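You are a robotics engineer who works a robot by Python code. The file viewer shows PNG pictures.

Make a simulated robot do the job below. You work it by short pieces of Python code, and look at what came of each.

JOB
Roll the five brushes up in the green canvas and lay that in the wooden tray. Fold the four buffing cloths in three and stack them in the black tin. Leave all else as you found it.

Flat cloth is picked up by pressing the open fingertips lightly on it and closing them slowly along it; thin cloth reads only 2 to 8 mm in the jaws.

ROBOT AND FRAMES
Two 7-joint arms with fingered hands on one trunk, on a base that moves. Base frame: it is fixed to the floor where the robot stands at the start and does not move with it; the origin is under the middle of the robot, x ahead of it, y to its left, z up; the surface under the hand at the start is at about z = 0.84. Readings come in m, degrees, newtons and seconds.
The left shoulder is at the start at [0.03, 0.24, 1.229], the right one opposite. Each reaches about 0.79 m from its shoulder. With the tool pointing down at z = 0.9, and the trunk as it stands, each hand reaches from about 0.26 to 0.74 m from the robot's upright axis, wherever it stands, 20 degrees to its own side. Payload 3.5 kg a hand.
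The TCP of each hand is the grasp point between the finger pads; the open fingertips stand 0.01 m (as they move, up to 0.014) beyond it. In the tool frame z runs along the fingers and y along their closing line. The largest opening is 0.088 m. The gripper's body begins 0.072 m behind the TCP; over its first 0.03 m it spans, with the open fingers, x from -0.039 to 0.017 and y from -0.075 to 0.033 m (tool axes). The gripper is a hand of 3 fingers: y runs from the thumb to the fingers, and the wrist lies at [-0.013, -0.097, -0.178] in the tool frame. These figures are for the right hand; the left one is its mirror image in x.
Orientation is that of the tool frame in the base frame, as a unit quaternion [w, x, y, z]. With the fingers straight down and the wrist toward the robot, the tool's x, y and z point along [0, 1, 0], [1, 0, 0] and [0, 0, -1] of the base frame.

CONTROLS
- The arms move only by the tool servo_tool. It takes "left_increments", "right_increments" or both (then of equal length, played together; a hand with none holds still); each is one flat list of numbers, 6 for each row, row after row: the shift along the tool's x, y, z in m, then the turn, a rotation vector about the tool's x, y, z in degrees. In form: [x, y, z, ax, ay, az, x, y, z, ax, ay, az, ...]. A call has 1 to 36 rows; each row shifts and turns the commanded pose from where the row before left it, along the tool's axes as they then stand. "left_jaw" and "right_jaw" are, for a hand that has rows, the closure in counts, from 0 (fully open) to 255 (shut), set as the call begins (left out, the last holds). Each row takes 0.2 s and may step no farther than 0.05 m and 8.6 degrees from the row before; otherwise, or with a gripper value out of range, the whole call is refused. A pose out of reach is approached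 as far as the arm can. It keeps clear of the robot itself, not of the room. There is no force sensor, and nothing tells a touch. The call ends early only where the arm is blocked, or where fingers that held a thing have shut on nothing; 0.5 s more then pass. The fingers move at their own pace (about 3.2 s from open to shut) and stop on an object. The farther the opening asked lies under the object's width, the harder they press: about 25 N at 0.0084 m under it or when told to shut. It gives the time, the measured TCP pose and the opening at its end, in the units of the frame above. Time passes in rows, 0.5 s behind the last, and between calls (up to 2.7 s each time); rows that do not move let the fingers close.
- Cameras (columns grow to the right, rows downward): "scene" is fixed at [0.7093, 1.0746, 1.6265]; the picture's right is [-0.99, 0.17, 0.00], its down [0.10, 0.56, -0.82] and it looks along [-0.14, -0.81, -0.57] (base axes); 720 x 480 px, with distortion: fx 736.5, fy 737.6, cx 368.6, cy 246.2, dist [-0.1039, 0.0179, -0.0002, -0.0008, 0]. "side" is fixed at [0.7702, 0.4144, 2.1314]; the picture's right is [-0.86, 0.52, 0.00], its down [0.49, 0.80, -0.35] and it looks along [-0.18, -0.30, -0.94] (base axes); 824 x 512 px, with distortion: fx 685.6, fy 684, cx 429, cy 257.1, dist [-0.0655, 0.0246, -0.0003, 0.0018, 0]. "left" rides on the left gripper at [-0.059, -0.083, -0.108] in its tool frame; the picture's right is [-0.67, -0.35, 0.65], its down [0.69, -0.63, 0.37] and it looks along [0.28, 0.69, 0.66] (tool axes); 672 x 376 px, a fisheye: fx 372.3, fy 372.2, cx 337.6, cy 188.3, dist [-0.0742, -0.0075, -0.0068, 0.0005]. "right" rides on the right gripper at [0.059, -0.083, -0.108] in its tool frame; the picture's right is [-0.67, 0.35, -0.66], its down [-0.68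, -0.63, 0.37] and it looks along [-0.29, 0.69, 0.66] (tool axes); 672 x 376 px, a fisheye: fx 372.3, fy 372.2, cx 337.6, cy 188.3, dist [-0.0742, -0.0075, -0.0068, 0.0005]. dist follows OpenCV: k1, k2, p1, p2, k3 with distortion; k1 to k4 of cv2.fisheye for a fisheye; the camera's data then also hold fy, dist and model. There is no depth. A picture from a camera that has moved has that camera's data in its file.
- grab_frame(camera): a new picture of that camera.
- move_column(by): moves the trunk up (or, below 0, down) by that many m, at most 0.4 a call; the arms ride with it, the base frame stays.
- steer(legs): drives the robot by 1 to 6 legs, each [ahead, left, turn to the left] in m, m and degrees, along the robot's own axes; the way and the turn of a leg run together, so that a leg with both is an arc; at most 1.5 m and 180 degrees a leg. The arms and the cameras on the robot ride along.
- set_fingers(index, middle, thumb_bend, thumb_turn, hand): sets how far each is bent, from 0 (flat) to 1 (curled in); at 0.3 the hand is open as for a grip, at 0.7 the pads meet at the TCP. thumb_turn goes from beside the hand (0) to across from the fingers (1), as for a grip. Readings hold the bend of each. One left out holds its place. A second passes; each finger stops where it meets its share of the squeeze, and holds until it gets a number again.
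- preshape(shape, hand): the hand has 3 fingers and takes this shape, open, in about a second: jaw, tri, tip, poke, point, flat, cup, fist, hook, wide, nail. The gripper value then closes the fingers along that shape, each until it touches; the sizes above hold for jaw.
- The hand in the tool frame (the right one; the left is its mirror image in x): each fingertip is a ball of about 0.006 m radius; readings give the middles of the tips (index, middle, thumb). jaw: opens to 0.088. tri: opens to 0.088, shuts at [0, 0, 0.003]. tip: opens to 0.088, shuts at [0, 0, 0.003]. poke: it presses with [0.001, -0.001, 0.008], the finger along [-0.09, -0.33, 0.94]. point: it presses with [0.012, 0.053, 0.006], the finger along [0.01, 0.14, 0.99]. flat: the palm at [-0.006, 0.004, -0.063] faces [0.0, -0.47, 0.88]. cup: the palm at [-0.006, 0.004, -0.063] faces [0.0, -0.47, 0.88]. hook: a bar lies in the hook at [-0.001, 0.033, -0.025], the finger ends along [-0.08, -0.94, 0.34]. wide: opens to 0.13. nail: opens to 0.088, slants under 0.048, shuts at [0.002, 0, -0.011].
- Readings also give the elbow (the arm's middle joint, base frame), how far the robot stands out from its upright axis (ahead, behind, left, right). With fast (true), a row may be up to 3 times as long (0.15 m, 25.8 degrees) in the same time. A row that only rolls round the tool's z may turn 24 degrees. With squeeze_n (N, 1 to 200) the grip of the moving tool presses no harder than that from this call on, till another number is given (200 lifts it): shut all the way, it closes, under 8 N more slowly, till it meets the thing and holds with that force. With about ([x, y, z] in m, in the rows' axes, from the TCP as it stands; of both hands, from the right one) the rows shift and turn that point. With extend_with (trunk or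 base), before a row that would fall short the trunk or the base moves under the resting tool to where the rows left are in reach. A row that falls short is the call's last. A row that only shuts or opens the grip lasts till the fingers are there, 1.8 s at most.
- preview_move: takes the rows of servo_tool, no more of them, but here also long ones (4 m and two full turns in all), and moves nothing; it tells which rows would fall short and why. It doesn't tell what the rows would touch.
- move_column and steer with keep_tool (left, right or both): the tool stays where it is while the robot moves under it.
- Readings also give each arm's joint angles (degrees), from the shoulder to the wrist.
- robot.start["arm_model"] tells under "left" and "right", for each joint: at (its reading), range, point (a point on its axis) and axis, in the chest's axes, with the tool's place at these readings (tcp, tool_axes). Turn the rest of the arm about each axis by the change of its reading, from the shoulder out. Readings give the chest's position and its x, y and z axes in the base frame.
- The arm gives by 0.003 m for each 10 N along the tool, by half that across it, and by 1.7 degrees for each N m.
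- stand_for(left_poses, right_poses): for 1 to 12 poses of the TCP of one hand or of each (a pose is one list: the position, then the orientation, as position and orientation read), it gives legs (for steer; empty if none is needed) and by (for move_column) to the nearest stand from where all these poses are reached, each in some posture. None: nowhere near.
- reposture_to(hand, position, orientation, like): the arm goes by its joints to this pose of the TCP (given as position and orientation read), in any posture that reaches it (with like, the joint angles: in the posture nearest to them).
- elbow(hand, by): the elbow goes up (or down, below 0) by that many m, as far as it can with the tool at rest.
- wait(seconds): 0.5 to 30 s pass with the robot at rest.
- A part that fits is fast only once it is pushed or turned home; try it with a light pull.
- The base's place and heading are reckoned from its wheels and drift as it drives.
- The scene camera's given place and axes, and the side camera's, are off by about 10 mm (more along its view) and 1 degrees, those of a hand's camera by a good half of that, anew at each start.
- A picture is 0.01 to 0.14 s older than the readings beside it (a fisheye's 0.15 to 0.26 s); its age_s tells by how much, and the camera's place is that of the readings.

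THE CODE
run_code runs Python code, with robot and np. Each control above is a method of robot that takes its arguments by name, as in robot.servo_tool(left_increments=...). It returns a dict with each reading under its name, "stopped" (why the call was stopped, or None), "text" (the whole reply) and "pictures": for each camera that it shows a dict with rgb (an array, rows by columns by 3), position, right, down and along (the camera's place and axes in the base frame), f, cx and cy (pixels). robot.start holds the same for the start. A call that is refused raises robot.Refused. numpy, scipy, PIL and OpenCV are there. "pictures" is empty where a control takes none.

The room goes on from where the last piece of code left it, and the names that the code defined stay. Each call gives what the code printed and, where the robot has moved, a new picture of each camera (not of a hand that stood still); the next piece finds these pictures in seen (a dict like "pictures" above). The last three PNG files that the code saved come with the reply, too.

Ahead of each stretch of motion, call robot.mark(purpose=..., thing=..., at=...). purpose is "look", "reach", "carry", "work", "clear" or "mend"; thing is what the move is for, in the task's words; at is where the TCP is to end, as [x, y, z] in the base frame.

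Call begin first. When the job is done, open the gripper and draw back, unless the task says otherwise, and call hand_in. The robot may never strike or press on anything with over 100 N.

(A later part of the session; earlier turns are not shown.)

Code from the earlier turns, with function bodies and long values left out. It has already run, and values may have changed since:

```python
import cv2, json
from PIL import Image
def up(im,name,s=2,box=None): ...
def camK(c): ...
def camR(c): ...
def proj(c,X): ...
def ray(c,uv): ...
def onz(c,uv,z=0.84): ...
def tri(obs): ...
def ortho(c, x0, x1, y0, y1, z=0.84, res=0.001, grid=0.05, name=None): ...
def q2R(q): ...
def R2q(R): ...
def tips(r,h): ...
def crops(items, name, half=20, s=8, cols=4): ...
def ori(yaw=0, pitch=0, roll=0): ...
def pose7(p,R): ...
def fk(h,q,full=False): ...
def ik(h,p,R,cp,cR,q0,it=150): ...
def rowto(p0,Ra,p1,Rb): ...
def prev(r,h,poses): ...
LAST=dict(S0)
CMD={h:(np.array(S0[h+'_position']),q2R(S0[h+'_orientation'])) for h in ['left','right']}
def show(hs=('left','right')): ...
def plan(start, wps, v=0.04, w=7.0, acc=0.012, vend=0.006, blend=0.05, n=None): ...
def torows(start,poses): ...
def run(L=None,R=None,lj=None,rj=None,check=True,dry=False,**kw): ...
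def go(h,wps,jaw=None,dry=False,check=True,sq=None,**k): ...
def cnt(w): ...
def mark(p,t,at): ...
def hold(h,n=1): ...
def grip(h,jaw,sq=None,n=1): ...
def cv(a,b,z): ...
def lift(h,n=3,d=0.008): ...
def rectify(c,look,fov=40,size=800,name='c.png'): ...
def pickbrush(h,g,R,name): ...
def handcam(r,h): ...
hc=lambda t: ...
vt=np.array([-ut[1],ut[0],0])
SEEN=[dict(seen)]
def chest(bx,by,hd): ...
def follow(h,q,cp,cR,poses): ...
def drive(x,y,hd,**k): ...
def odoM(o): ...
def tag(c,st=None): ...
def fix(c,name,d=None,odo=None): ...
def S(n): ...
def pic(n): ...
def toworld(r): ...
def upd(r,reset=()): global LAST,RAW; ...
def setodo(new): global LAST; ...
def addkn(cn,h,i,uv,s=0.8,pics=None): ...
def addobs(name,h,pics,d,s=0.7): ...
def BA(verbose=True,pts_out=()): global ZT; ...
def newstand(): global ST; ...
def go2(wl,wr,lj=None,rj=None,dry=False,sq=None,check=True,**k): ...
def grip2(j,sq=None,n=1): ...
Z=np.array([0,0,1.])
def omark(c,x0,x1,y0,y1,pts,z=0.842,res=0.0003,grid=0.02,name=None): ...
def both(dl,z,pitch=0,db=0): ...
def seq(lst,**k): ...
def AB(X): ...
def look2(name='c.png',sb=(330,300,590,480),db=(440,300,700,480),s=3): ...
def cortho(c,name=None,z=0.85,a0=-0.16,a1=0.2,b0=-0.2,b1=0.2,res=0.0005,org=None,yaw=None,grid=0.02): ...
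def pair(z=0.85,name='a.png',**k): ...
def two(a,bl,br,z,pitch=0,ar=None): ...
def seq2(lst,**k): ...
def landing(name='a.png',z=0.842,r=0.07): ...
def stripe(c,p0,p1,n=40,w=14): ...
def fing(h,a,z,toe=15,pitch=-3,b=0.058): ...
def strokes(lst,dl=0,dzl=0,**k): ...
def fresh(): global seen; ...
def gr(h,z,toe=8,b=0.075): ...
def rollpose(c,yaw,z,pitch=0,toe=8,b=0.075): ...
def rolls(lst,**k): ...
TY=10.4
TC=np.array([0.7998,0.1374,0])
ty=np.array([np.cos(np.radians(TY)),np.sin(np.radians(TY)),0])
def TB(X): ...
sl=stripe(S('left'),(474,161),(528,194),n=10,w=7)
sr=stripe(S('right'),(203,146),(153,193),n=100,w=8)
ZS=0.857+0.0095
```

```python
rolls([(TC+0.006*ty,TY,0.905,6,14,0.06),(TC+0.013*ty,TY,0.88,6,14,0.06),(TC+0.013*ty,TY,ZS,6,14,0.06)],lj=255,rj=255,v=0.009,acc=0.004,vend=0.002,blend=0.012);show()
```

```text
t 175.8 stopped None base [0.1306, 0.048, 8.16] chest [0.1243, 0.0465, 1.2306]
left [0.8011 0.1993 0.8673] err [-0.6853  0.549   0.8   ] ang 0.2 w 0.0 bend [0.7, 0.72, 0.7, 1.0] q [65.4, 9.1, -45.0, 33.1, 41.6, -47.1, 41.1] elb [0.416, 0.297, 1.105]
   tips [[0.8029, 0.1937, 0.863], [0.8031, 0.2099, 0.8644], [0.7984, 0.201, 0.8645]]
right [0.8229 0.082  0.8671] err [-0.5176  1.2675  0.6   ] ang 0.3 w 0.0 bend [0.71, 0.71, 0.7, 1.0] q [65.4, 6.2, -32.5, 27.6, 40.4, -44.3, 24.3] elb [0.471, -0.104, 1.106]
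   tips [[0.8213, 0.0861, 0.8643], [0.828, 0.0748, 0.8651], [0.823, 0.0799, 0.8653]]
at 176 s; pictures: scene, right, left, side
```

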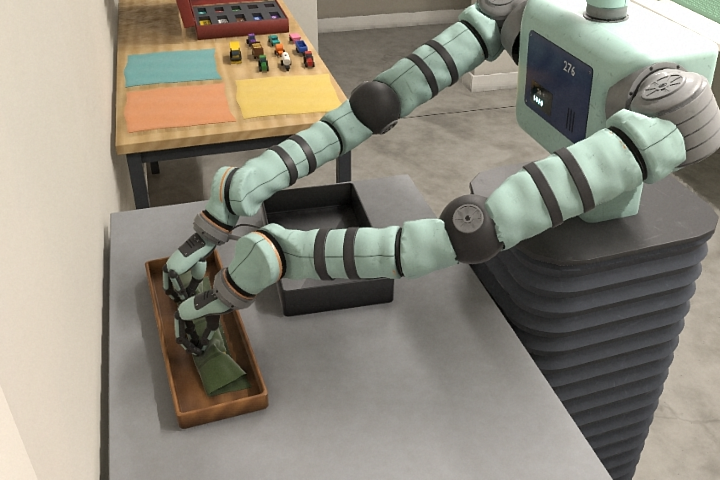

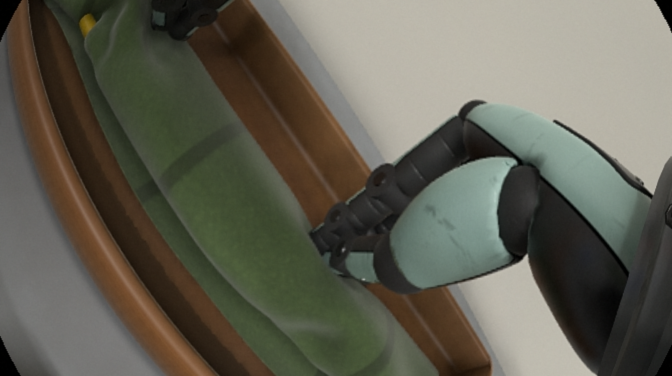

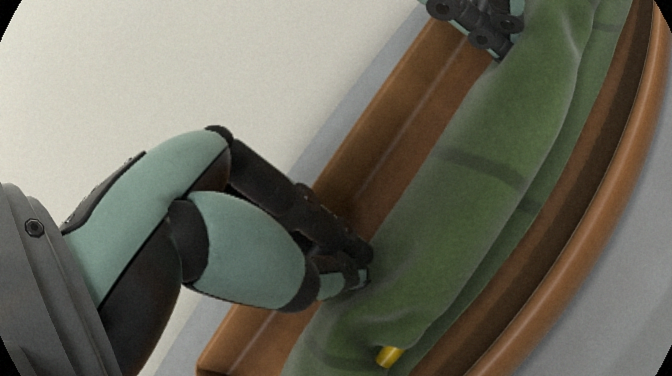

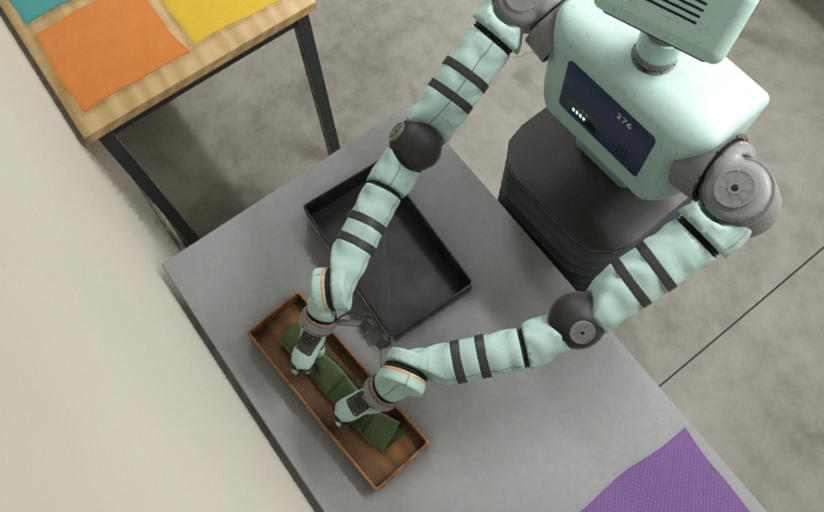

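```python
SEEN.append(dict(seen))
rolls([(TC-0.005*ty,TY,ZS+0.001,6,14,0.06),(TC-0.027*ty,TY,ZS+0.001,5,14,0.06)],v=0.006,acc=0.003,vend=0.003,blend=0.005);show()
mark('clear','rolled canvas',TC-0.05*ty-0.075*vt+0.95*Z)
rolls([(TC-0.027*ty,TY,0.90,5,14,0.06),(TC-0.045*ty,TY,0.95,3,8,0.08)],v=0.02,acc=0.006,vend=0.004,blend=0.02)
fresh();look2(s=4,sb=(130,220,330,440),db=(240,280,440,500))
Image.fromarray(np.vstack([cortho(S(k),z=0.856,org=TC,yaw=TY,a0=-0.08,a1=0.08,b0=-0.21,b1=0.21,res=0.0004) for k in ['side','left','right']])).save('a.png')
```

```text
t 180.8 stopped None base [0.1306, 0.048, 8.16] chest [0.1241, 0.0464, 1.2306]
left [0.7625 0.1913 0.8671] err [ 0.0576 -0.2003 -0.4   ] ang 0.3 w 0.0 bend [0.71, 0.71, 0.32, 1.0] q [56.8, 14.5, -44.3, 54.8, 38.4, -60.7, 52.2] elb [0.392, 0.335, 1.071]
   tips [[0.7598, 0.1848, 0.8657], [0.7632, 0.2002, 0.8635], [0.7631, 0.1915, 0.8653]]
right [0.7834 0.0743 0.8681] err [-0.6747  0.8083  0.6   ] ang 0.3 w 0.0 bend [0.72, 0.71, 0.7, 1.0] q [53.7, 11.4, -32.0, 53.4, 37.4, -59.8, 35.8] elb [0.451, -0.151, 1.058]
   tips [[0.7788, 0.0798, 0.8658], [0.7896, 0.0662, 0.866], [0.7837, 0.073, 0.8668]]
at 183 s; pictures: scene, right, left, side, c.png, a.png
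```

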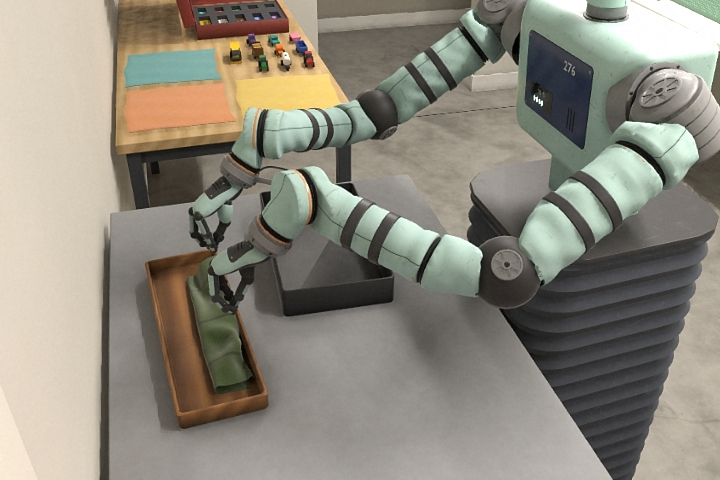

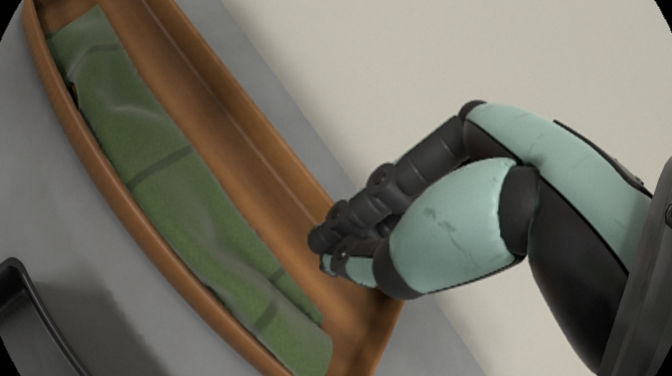

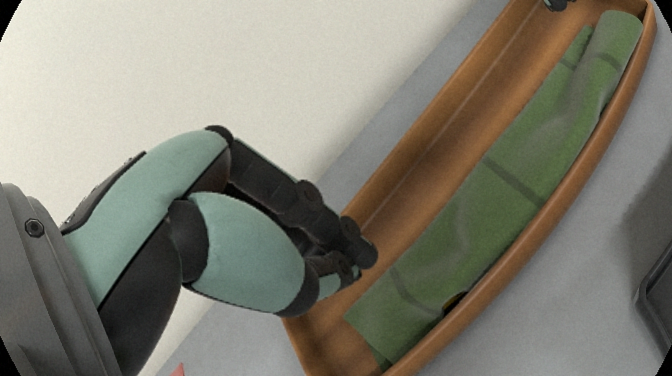

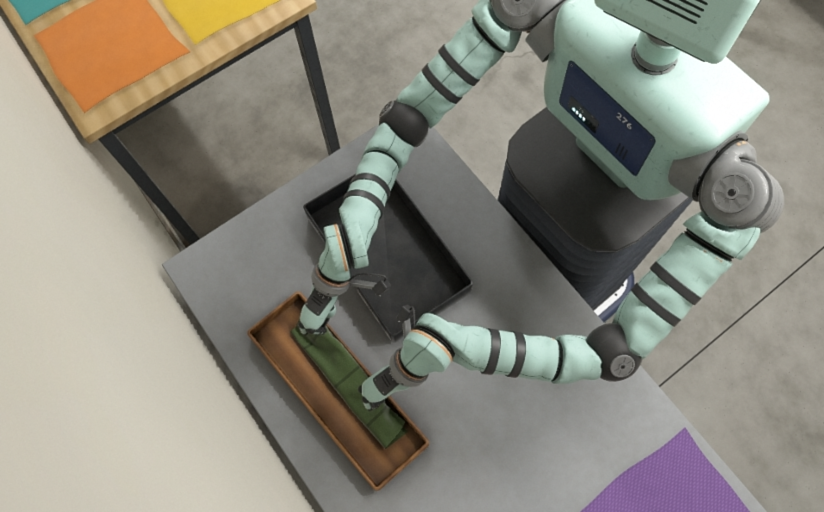

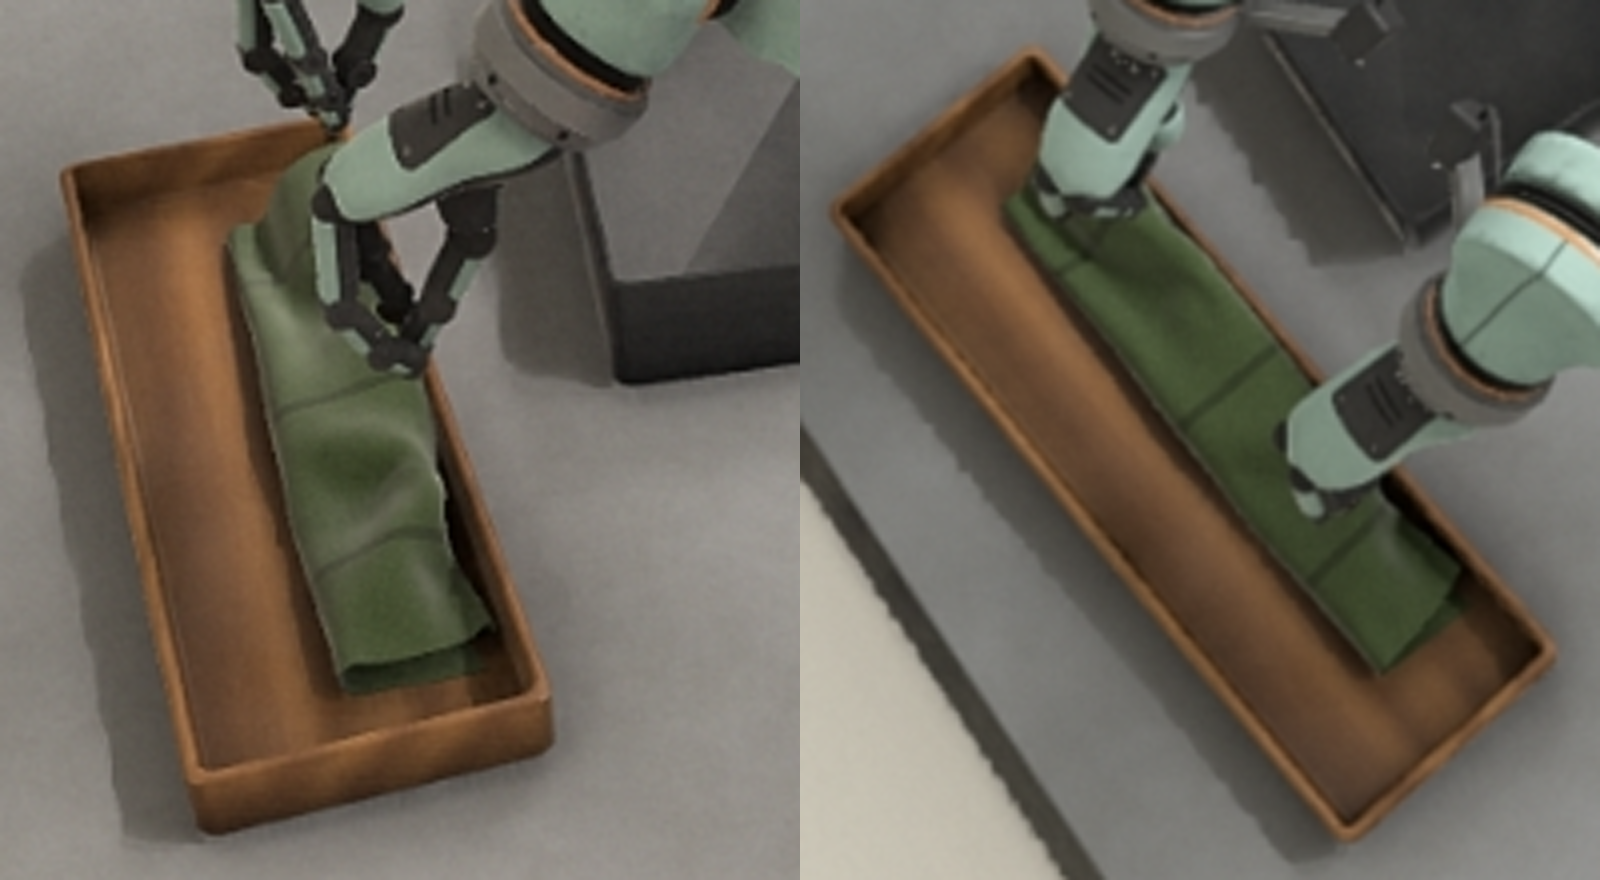

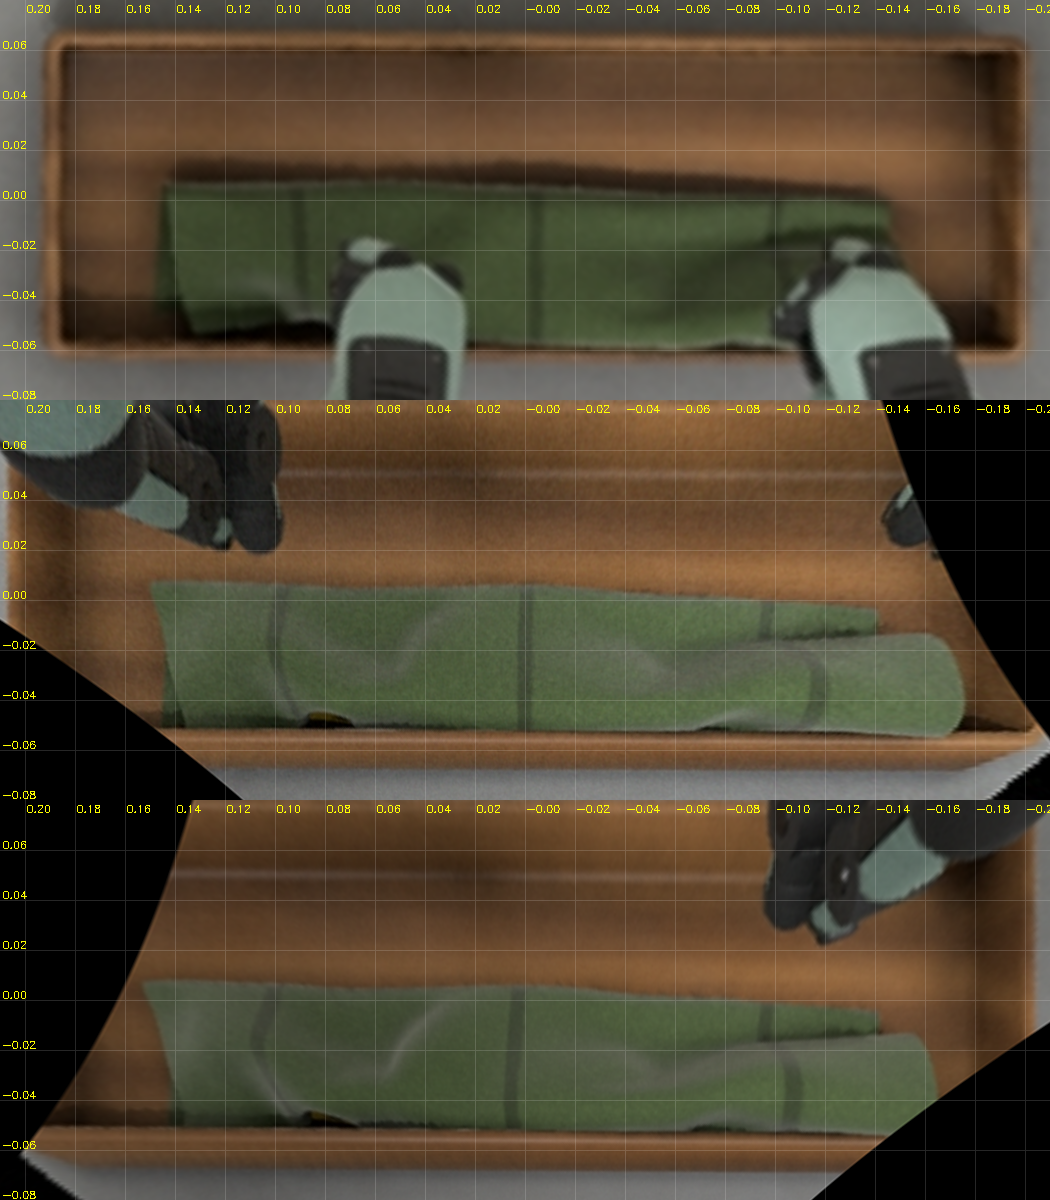

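```python
def dirs(yaw): u=np.array([np.cos(np.radians(yaw)),np.sin(np.radians(yaw)),0]);return u,np.array([-u[1],u[0],0])
def relpose(ahead,z,half=0.105,pitch=0,side=0):
    bx,by,bh=LAST['robot x, y, heading'];u,v=dirs(bh);c=np.array([bx,by,z])+ahead*u+side*v
    return (c+half*v,ori(bh,pitch)),(c-half*v,ori(bh,pitch))
def gopairs(lst,**k): return go2([x[0] for x in lst],[x[1] for x in lst],**k)
mark('reach','purple buffing cloth',[0.373,0.566,0.851])
gopairs([relpose(0.52,0.97,0.095),relpose(0.42,0.965)],lj=cnt(0.028),rj=cnt(0.028),sq=18,v=0.04,acc=0.012,vend=0.006)
newstand();r=drive(-0.054,0.639,4.3);show()
fresh()
def both_ortho(x0,x1,y0,y1,z=0.842,res=0.0005,name='a.png',grid=0.02,pts=True):
    ims=[omark(S(h),x0,x1,y0,y1,np.r_[tips(LAST,'left'),tips(LAST,'right')] if pts else [],z=z,res=res,grid=grid) for h in ['left','right']]
    Image.fromarray(np.hstack(ims)).save(name)
both_ortho(0.22,0.62,0.48,0.86)
```

```text
t 188.7 stopped None base [-0.0499, 0.6289, 4.76] chest [-0.0594, 0.6296, 1.231]
left [0.357  0.7729 0.9655] err [0. 0. 0.] ang 0.0 w 0.0258 bend [0.57, 0.56, 0.58, 1.0] q [32.1, 26.0, -35.6, 126.4, 61.2, -133.1, 101.3] elb [0.124, 0.988, 0.999]
   tips [[0.3773, 0.7697, 0.9614], [0.3766, 0.7848, 0.9608], [0.3373, 0.7715, 0.963]]
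right [0.3756 0.5651 0.9656] err [0. 0. 0.] ang 0.0 w 0.0288 bend [0.58, 0.58, 0.57, 1.0] q [25.3, 12.9, -27.3, 125.5, 51.7, -136.0, 87.4] elb [0.144, 0.366, 0.964]
   tips [[0.3955, 0.5721, 0.9628], [0.3967, 0.5585, 0.9622], [0.3546, 0.563, 0.962]]
at 189 s; pictures: scene, right, left, side, a.png
```

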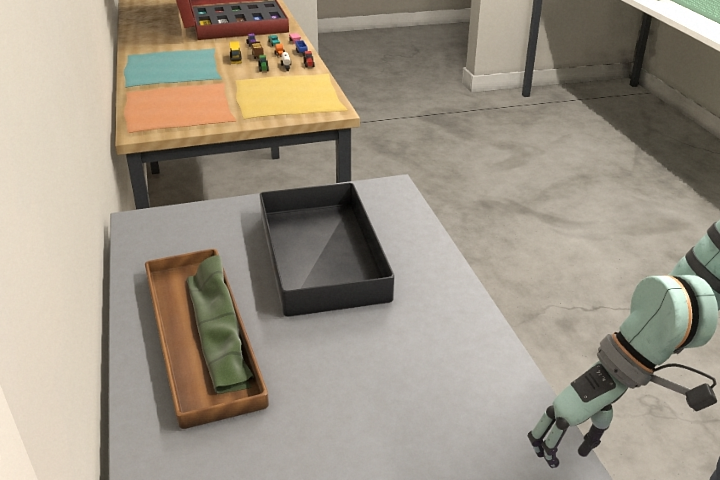

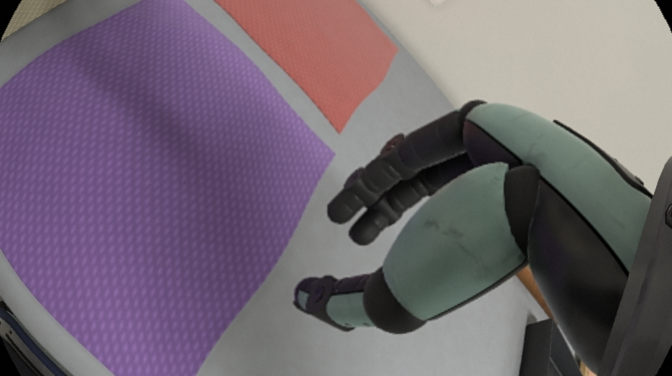

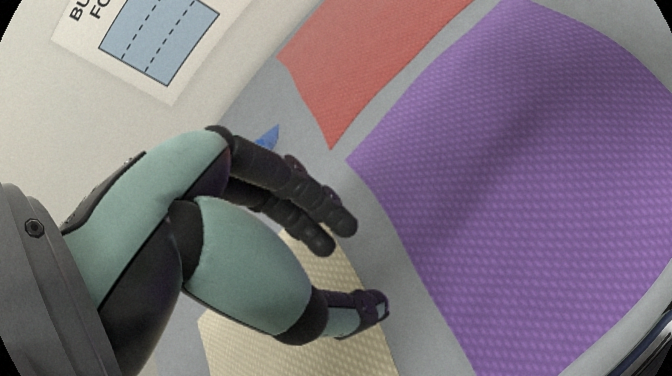

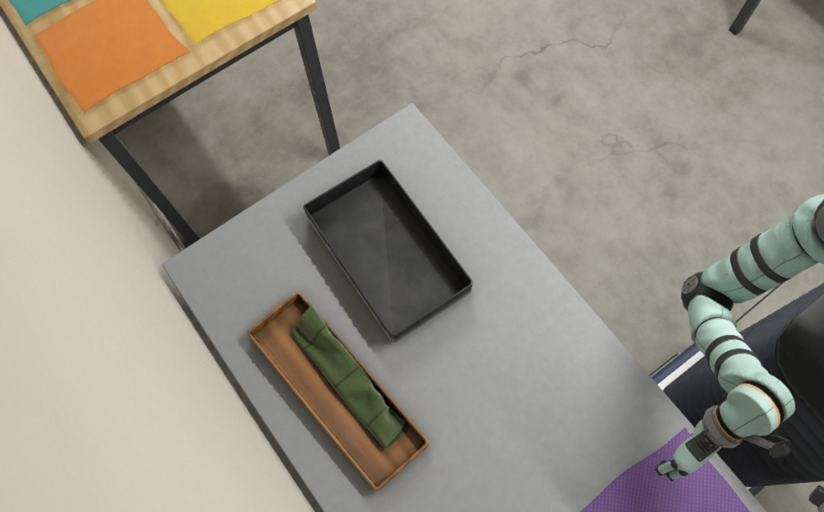

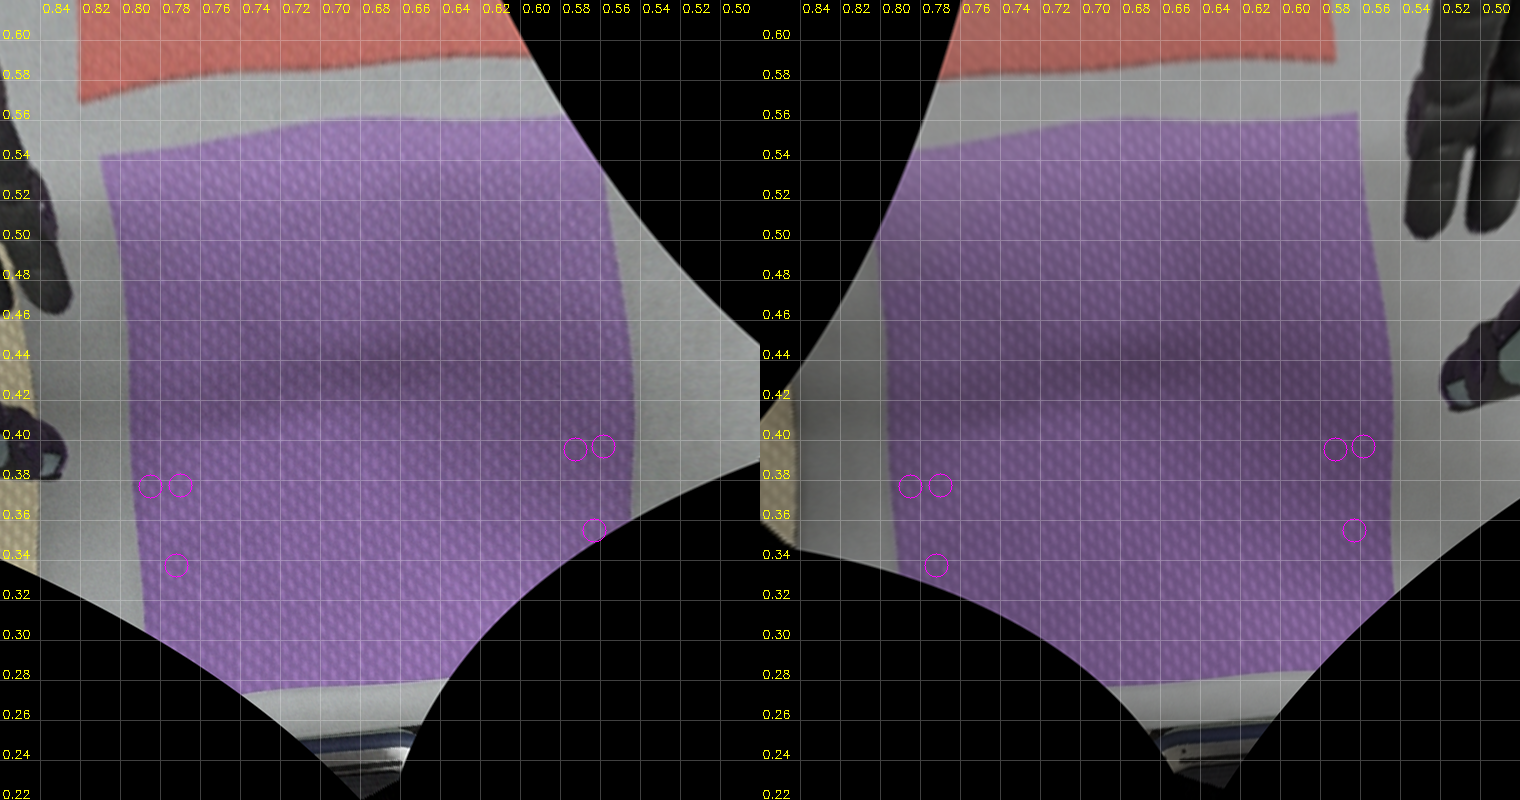

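```python
def pinchline(pl,pr,z=0.8500,pitch=1):
    yaw=np.degrees(np.arctan2(-(pl[0]-pr[0]),pl[1]-pr[1]));R=ori(yaw,pitch)
    pl=np.array([pl[0],pl[1],0]);pr=np.array([pr[0],pr[1],0])
    a=plan(CMD['left'],[(pl+0.90*Z,R),(pl+0.862*Z,R)],v=0.03,acc=0.008,vend=0.006,blend=0.02);n=len(a)
    b=plan(CMD['right'],[(pr+0.90*Z,R),(pr+0.862*Z,R)],v=0.03,acc=0.008,vend=0.006,blend=0.02,n=n)
    for zz in [0.8565,0.8525,z]: a.append((pl+zz*Z,R));b.append((pr+zz*Z,R))
    run(L=a,R=b);show();return yaw
yw=pinchline((0.3595,0.772),(0.376,0.565))
mark('work','purple buffing cloth',[0.376,0.565,0.85])
grip2(255,18);show();print(yw)
```

```text
t 190.9 stopped None base [-0.0499, 0.6289, 4.76] chest [-0.0613, 0.6313, 1.2314]
left [0.3583 0.773  0.8514] err [-1.17  0.99  1.4 ] ang 0.3 w 0.0258 bend [0.57, 0.57, 0.58, 1.0] q [26.8, 31.2, -49.0, 114.3, 36.0, -100.1, 92.4] elb [0.092, 1.011, 0.993]
   tips [[0.3786, 0.7696, 0.8477], [0.3783, 0.784, 0.8471], [0.3385, 0.7716, 0.8481]]
right [0.3743 0.5658 0.851 ] err [-1.7   0.78  1.  ] ang 0.2 w 0.0288 bend [0.58, 0.58, 0.57, 1.0] q [20.3, 23.5, -41.3, 113.8, 31.3, -102.1, 83.6] elb [0.121, 0.311, 0.965]
   tips [[0.3943, 0.5725, 0.8484], [0.3953, 0.5589, 0.8479], [0.3541, 0.564, 0.8485]]
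t 194.0 stopped None base [-0.0499, 0.6289, 4.76] chest [-0.0608, 0.6313, 1.2313]
left [0.3593 0.7732 0.8502] err [-0.17  1.19  0.2 ] ang 0.2 w 0.0 bend [0.71, 0.72, 0.7, 1.0] q [26.8, 31.2, -49.1, 114.1, 35.9, -99.9, 92.3] elb [0.092, 1.011, 0.993]
   tips [[0.3591, 0.7688, 0.8472], [0.3565, 0.7829, 0.8475], [0.3593, 0.7756, 0.8494]]
right [0.376  0.5662 0.8502] err [0.   1.17 0.2 ] ang 0.2 w 0.0 bend [0.71, 0.72, 0.7, 1.0] q [20.5, 23.5, -41.4, 113.5, 31.2, -101.9, 83.5] elb [0.122, 0.311, 0.965]
   tips [[0.376, 0.5722, 0.8469], [0.3777, 0.5584, 0.8471], [0.3769, 0.5652, 0.8483]]
4.557419019714007
at 194 s; pictures: scene, right, left, side
```

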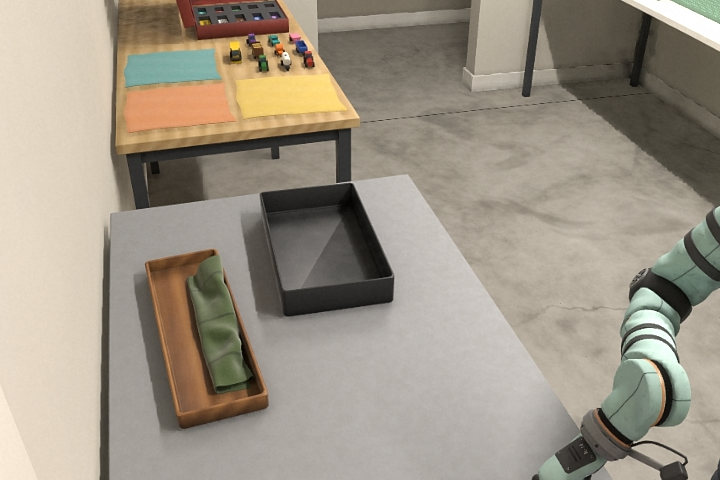

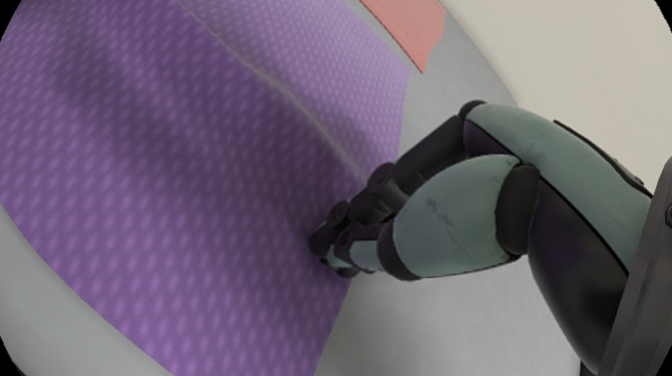

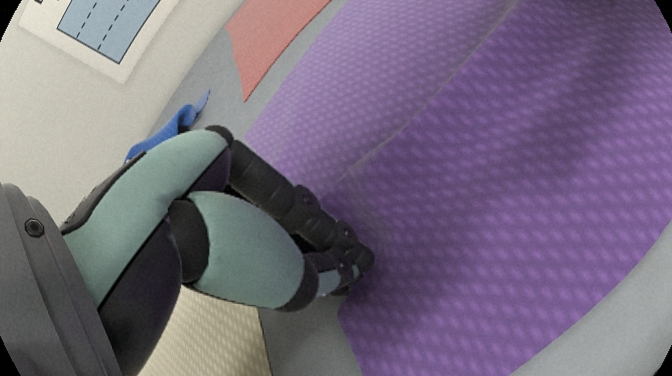

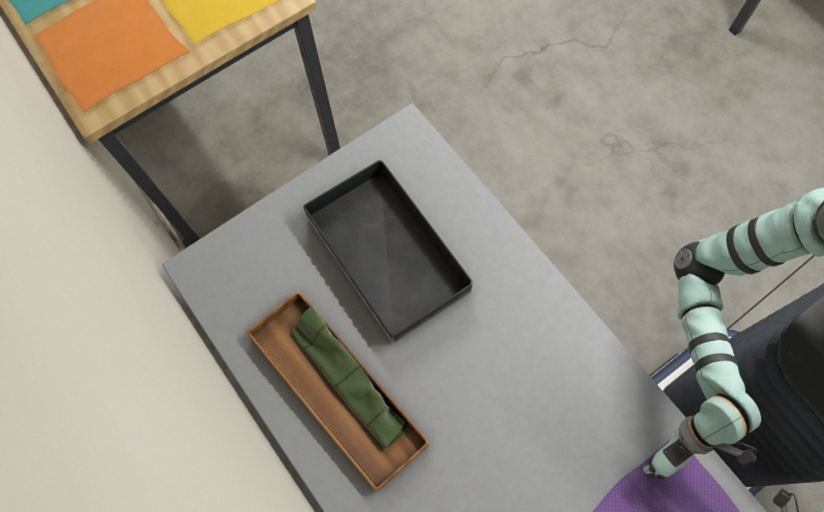

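```python
SEEN.append(dict(seen))
both_ortho(0.22,0.62,0.48,0.86)
print(tri([(S('left'),(470,50)),(S('right'),(245,62))]))
Image.fromarray(np.hstack([cv2.resize(seen['left']['rgb'][140:376,260:500],None,fx=3,fy=3,interpolation=cv2.INTER_CUBIC),cv2.resize(seen['right']['rgb'][110:346,200:440],None,fx=3,fy=3,interpolation=cv2.INTER_CUBIC)])).save('b.png')
```

```text
(array([0.4653, 0.6624, 0.8003]), [0.0027084087456940792, 0.0027084087456940445])
at 194 s; pictures: a.png, b.png
```

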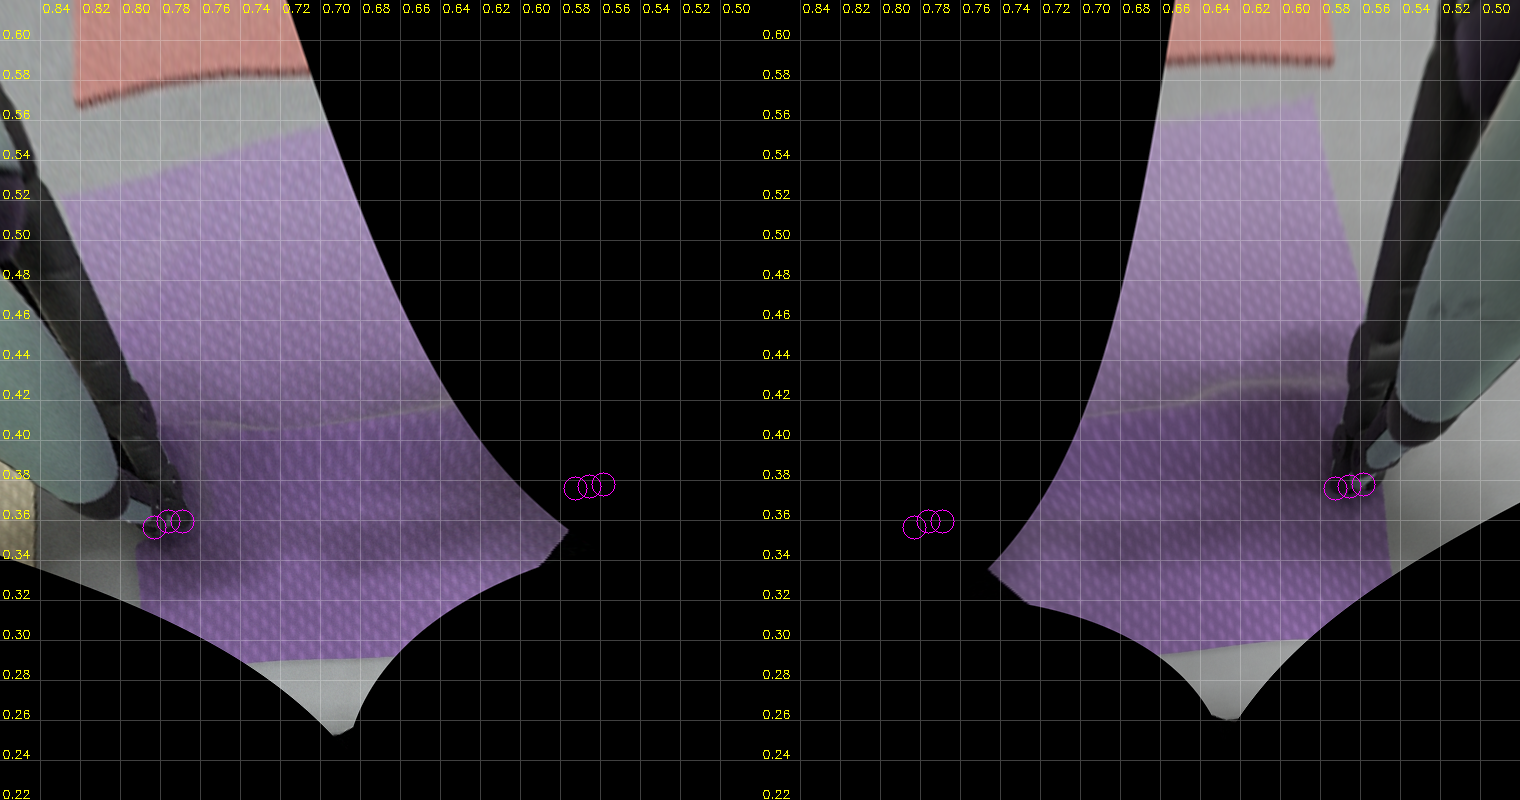

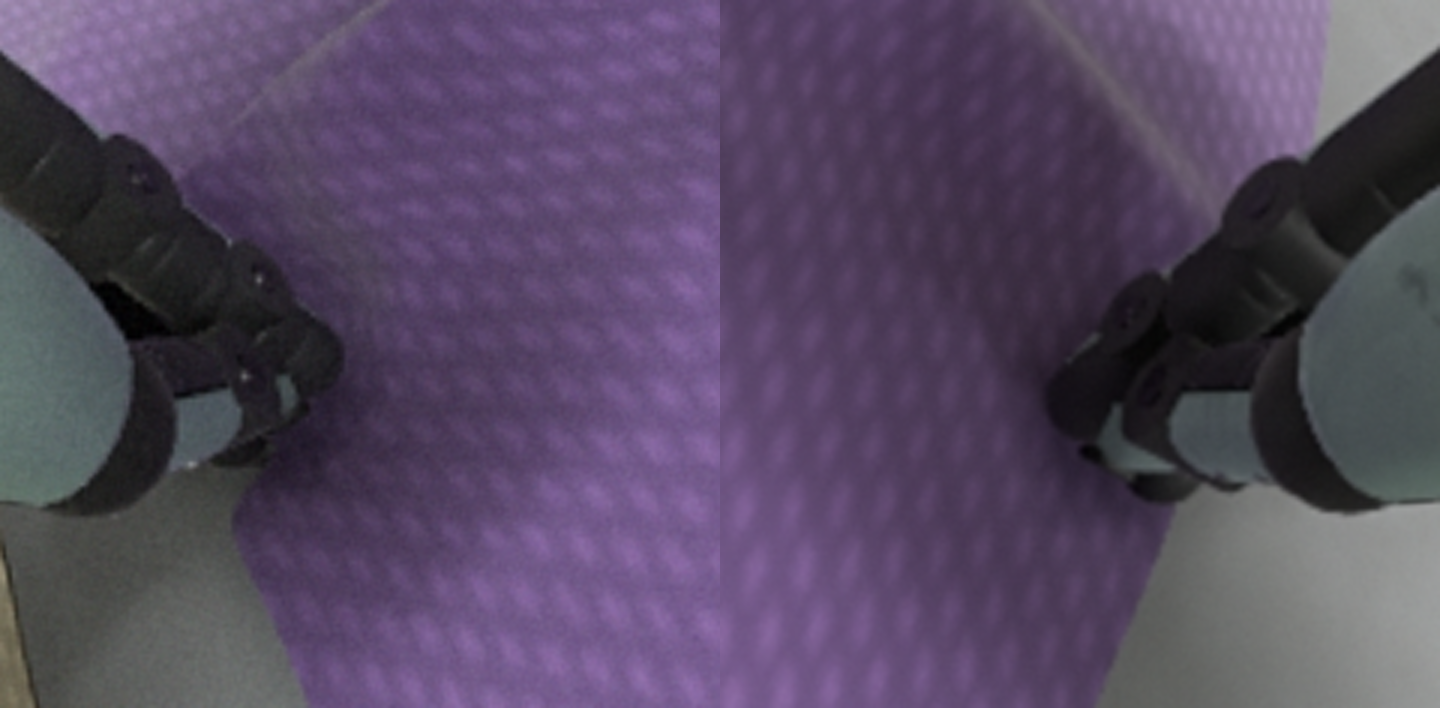

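```python
mark('mend','purple buffing cloth',[0.396,0.572,0.849])
R=ori(4.6,0)
go2([([0.3595,0.772,0.875],R),([0.376,0.77,0.892],R)],[([0.376,0.565,0.875],R),([0.394,0.57,0.892],R)],lj=cnt(0.034),rj=cnt(0.034),v=0.012,acc=0.005,vend=0.003,blend=0.01);show()
fresh();both_ortho(0.22,0.62,0.48,0.86)
```

```text
t 195.5 stopped None base [-0.0499, 0.6289, 4.76] chest [-0.06, 0.6315, 1.231]
left [0.376  0.7718 0.8917] err [ 0.03  1.77 -0.3 ] ang 0.2 w 0.0332 bend [0.55, 0.55, 0.55, 1.0] q [30.4, 29.1, -43.7, 115.6, 45.0, -109.2, 92.1] elb [0.113, 1.001, 0.999]
   tips [[0.3995, 0.7678, 0.888], [0.3983, 0.7829, 0.8881], [0.3523, 0.7701, 0.8889]]
right [0.3936 0.5717 0.8914] err [-0.4   1.66 -0.6 ] ang 0.3 w 0.0336 bend [0.54, 0.55, 0.55, 1.0] q [24.7, 20.7, -36.6, 114.8, 39.1, -111.4, 83.7] elb [0.144, 0.328, 0.971]
   tips [[0.4162, 0.5782, 0.8887], [0.4174, 0.5645, 0.8892], [0.3693, 0.5696, 0.8893]]
at 196 s; pictures: scene, right, left, side, a.png
```

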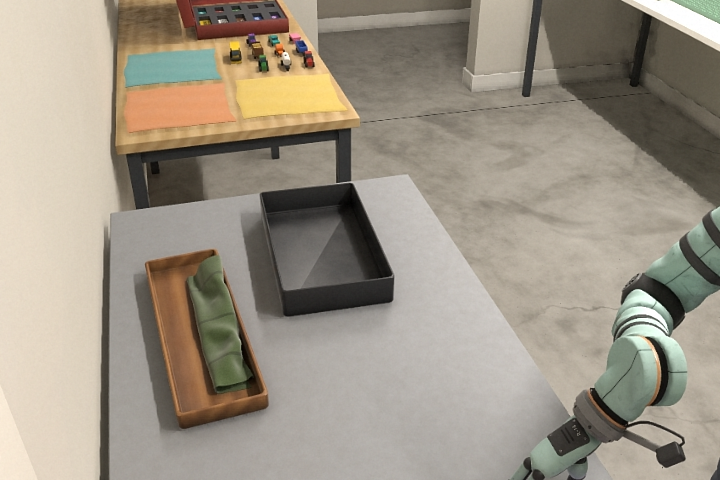

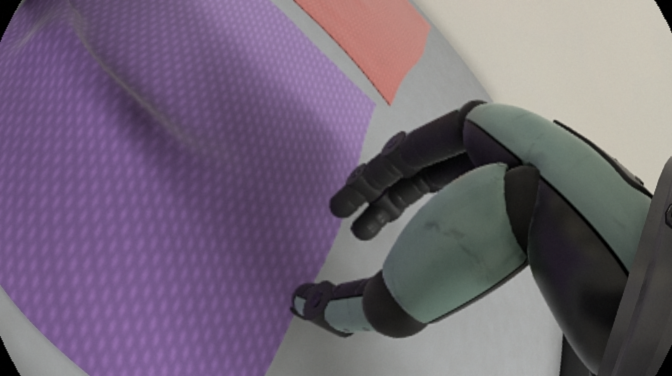

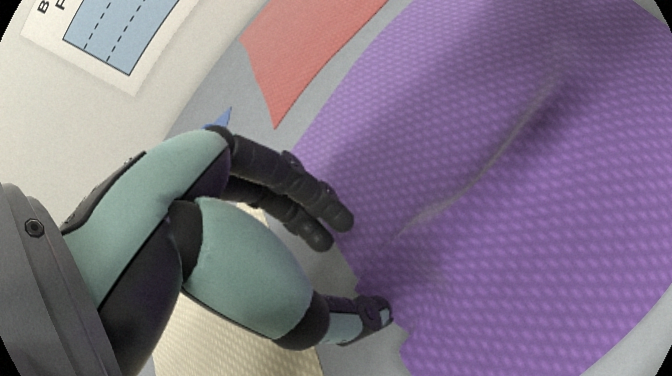

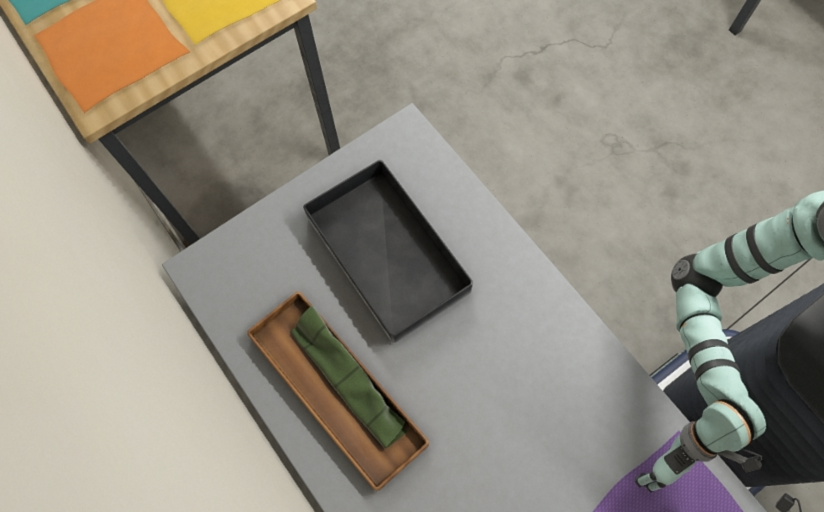

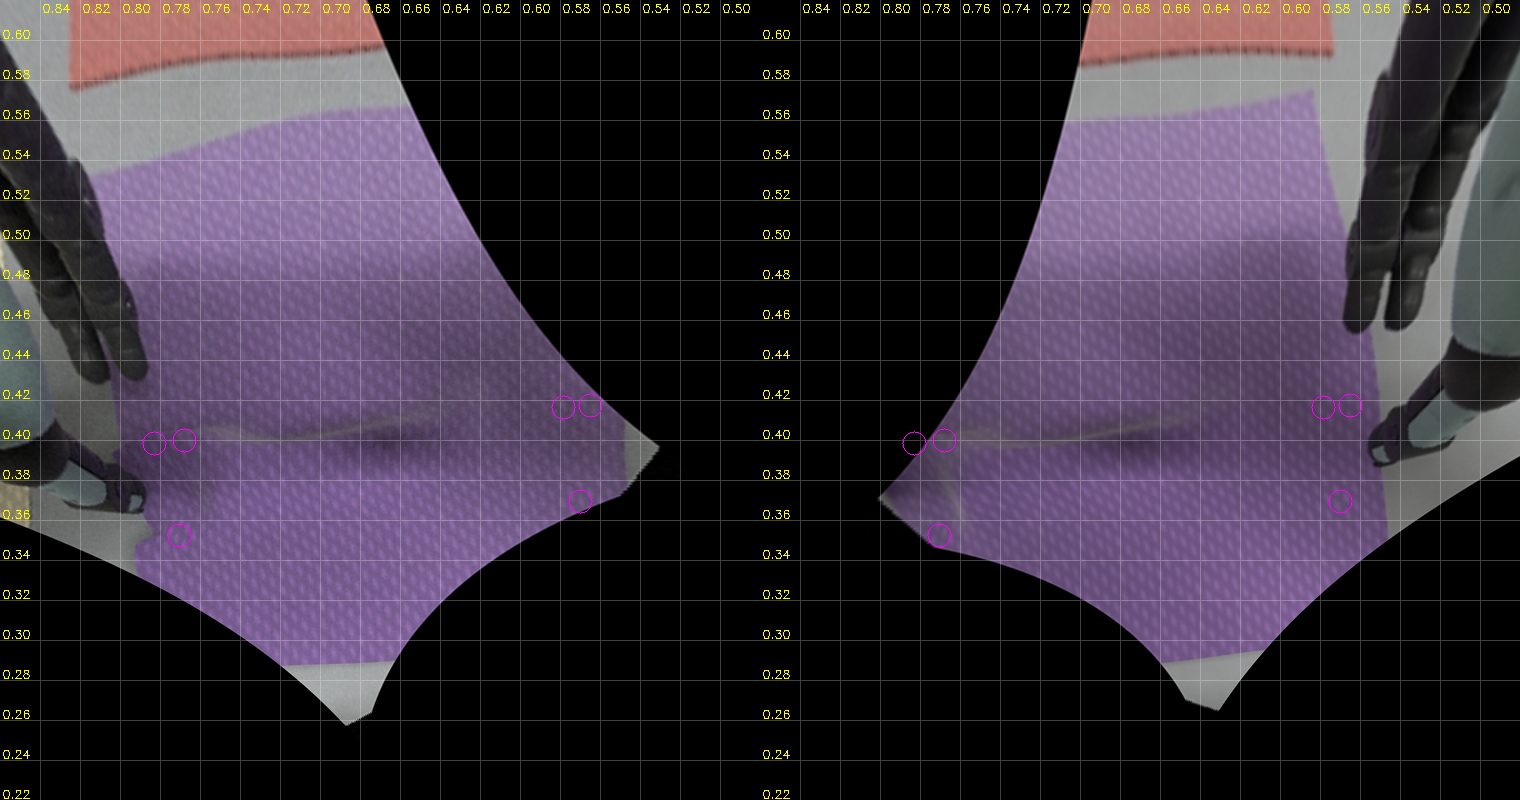

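```python
im=seen['left']['rgb'][196:376,320:520].astype(np.float32);im=np.clip((im-40)*2.0,0,255).astype(np.uint8)
im2=seen['right']['rgb'][0:180,0:200].astype(np.float32);im2=np.clip((im2-40)*2.0,0,255).astype(np.uint8)
Image.fromarray(np.hstack([cv2.resize(x,None,fx=4,fy=4,interpolation=cv2.INTER_CUBIC) for x in (im,im2)])).save('b.png')
```

```text
at 196 s; pictures: b.png
```

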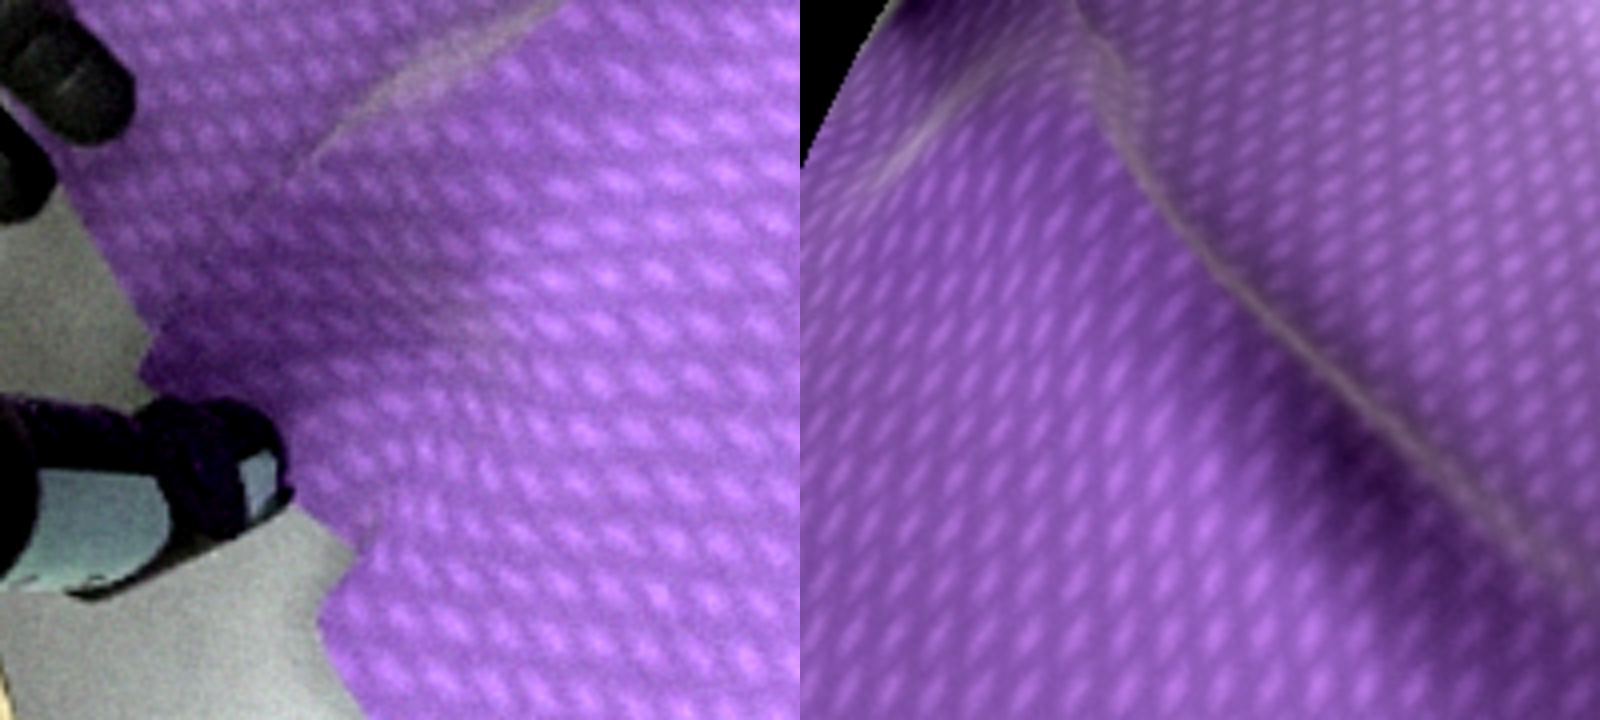

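```python
def pinchline(pl,pr,z=0.8490,pitch=0):
    yaw=np.degrees(np.arctan2(-(pl[0]-pr[0]),pl[1]-pr[1]));R=ori(yaw,pitch)
    pl=np.array([pl[0],pl[1],0]);pr=np.array([pr[0],pr[1],0]);hi=CMD['left'][0][2]>0.91
    w=lambda p:([(p+0.90*Z,R)] if hi else [])+[(p+0.862*Z,R)]
    a=plan(CMD['left'],w(pl),v=0.03,acc=0.008,vend=0.006,blend=0.02);n=len(a)
    b=plan(CMD['right'],w(pr),v=0.03,acc=0.008,vend=0.006,blend=0.02,n=n)
    for zz in [0.856,0.8518,z]: a.append((pl+zz*Z,R));b.append((pr+zz*Z,R))
    run(L=a,R=b);show();return yaw
yw=pinchline((0.372,0.762),(0.394,0.571))
mark('work','purple buffing cloth',[0.394,0.571,0.85])
grip2(255,6,n=14);show();print(yw)
```

```text
t 196.9 stopped None base [-0.0499, 0.6289, 4.76] chest [-0.0608, 0.6313, 1.231]
left [0.3715 0.7635 0.8506] err [-0.48  1.48  1.6 ] ang 0.3 w 0.0334 bend [0.55, 0.55, 0.55, 1.0] q [28.9, 28.0, -48.4, 110.5, 37.5, -102.5, 93.5] elb [0.105, 0.995, 0.991]
   tips [[0.3951, 0.7602, 0.8469], [0.3935, 0.7753, 0.847], [0.3478, 0.7611, 0.8478]]
right [0.3936 0.5722 0.8505] err [-0.4   1.16  1.5 ] ang 0.4 w 0.0338 bend [0.54, 0.55, 0.55, 1.0] q [23.6, 23.0, -40.7, 109.7, 33.5, -99.8, 80.5] elb [0.138, 0.317, 0.971]
   tips [[0.416, 0.5793, 0.8477], [0.4176, 0.5657, 0.8483], [0.3706, 0.57, 0.8483]]
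t 201.7 stopped None base [-0.0499, 0.6289, 4.76] chest [-0.0622, 0.6312, 1.2309]
left [0.3712 0.7637 0.8514] err [-0.78  1.68  2.4 ] ang 0.3 w 0.0 bend [0.7, 0.71, 0.7, 1.0] q [29.1, 28.0, -48.3, 110.4, 37.7, -102.6, 93.4] elb [0.106, 0.995, 0.991]
   tips [[0.3752, 0.7592, 0.8478], [0.3734, 0.7738, 0.8469], [0.3633, 0.7636, 0.8474]]
right [0.3934 0.5724 0.8518] err [-0.6   1.36  2.8 ] ang 0.5 w 0.0 bend [0.7, 0.7, 0.7, 1.0] q [23.7, 23.0, -40.6, 109.7, 33.6, -100.0, 80.5] elb [0.139, 0.317, 0.971]
   tips [[0.3956, 0.5773, 0.8492], [0.3993, 0.5646, 0.8482], [0.3843, 0.5714, 0.8471]]
6.570558371640888
at 202 s; pictures: scene, right, left, side
```

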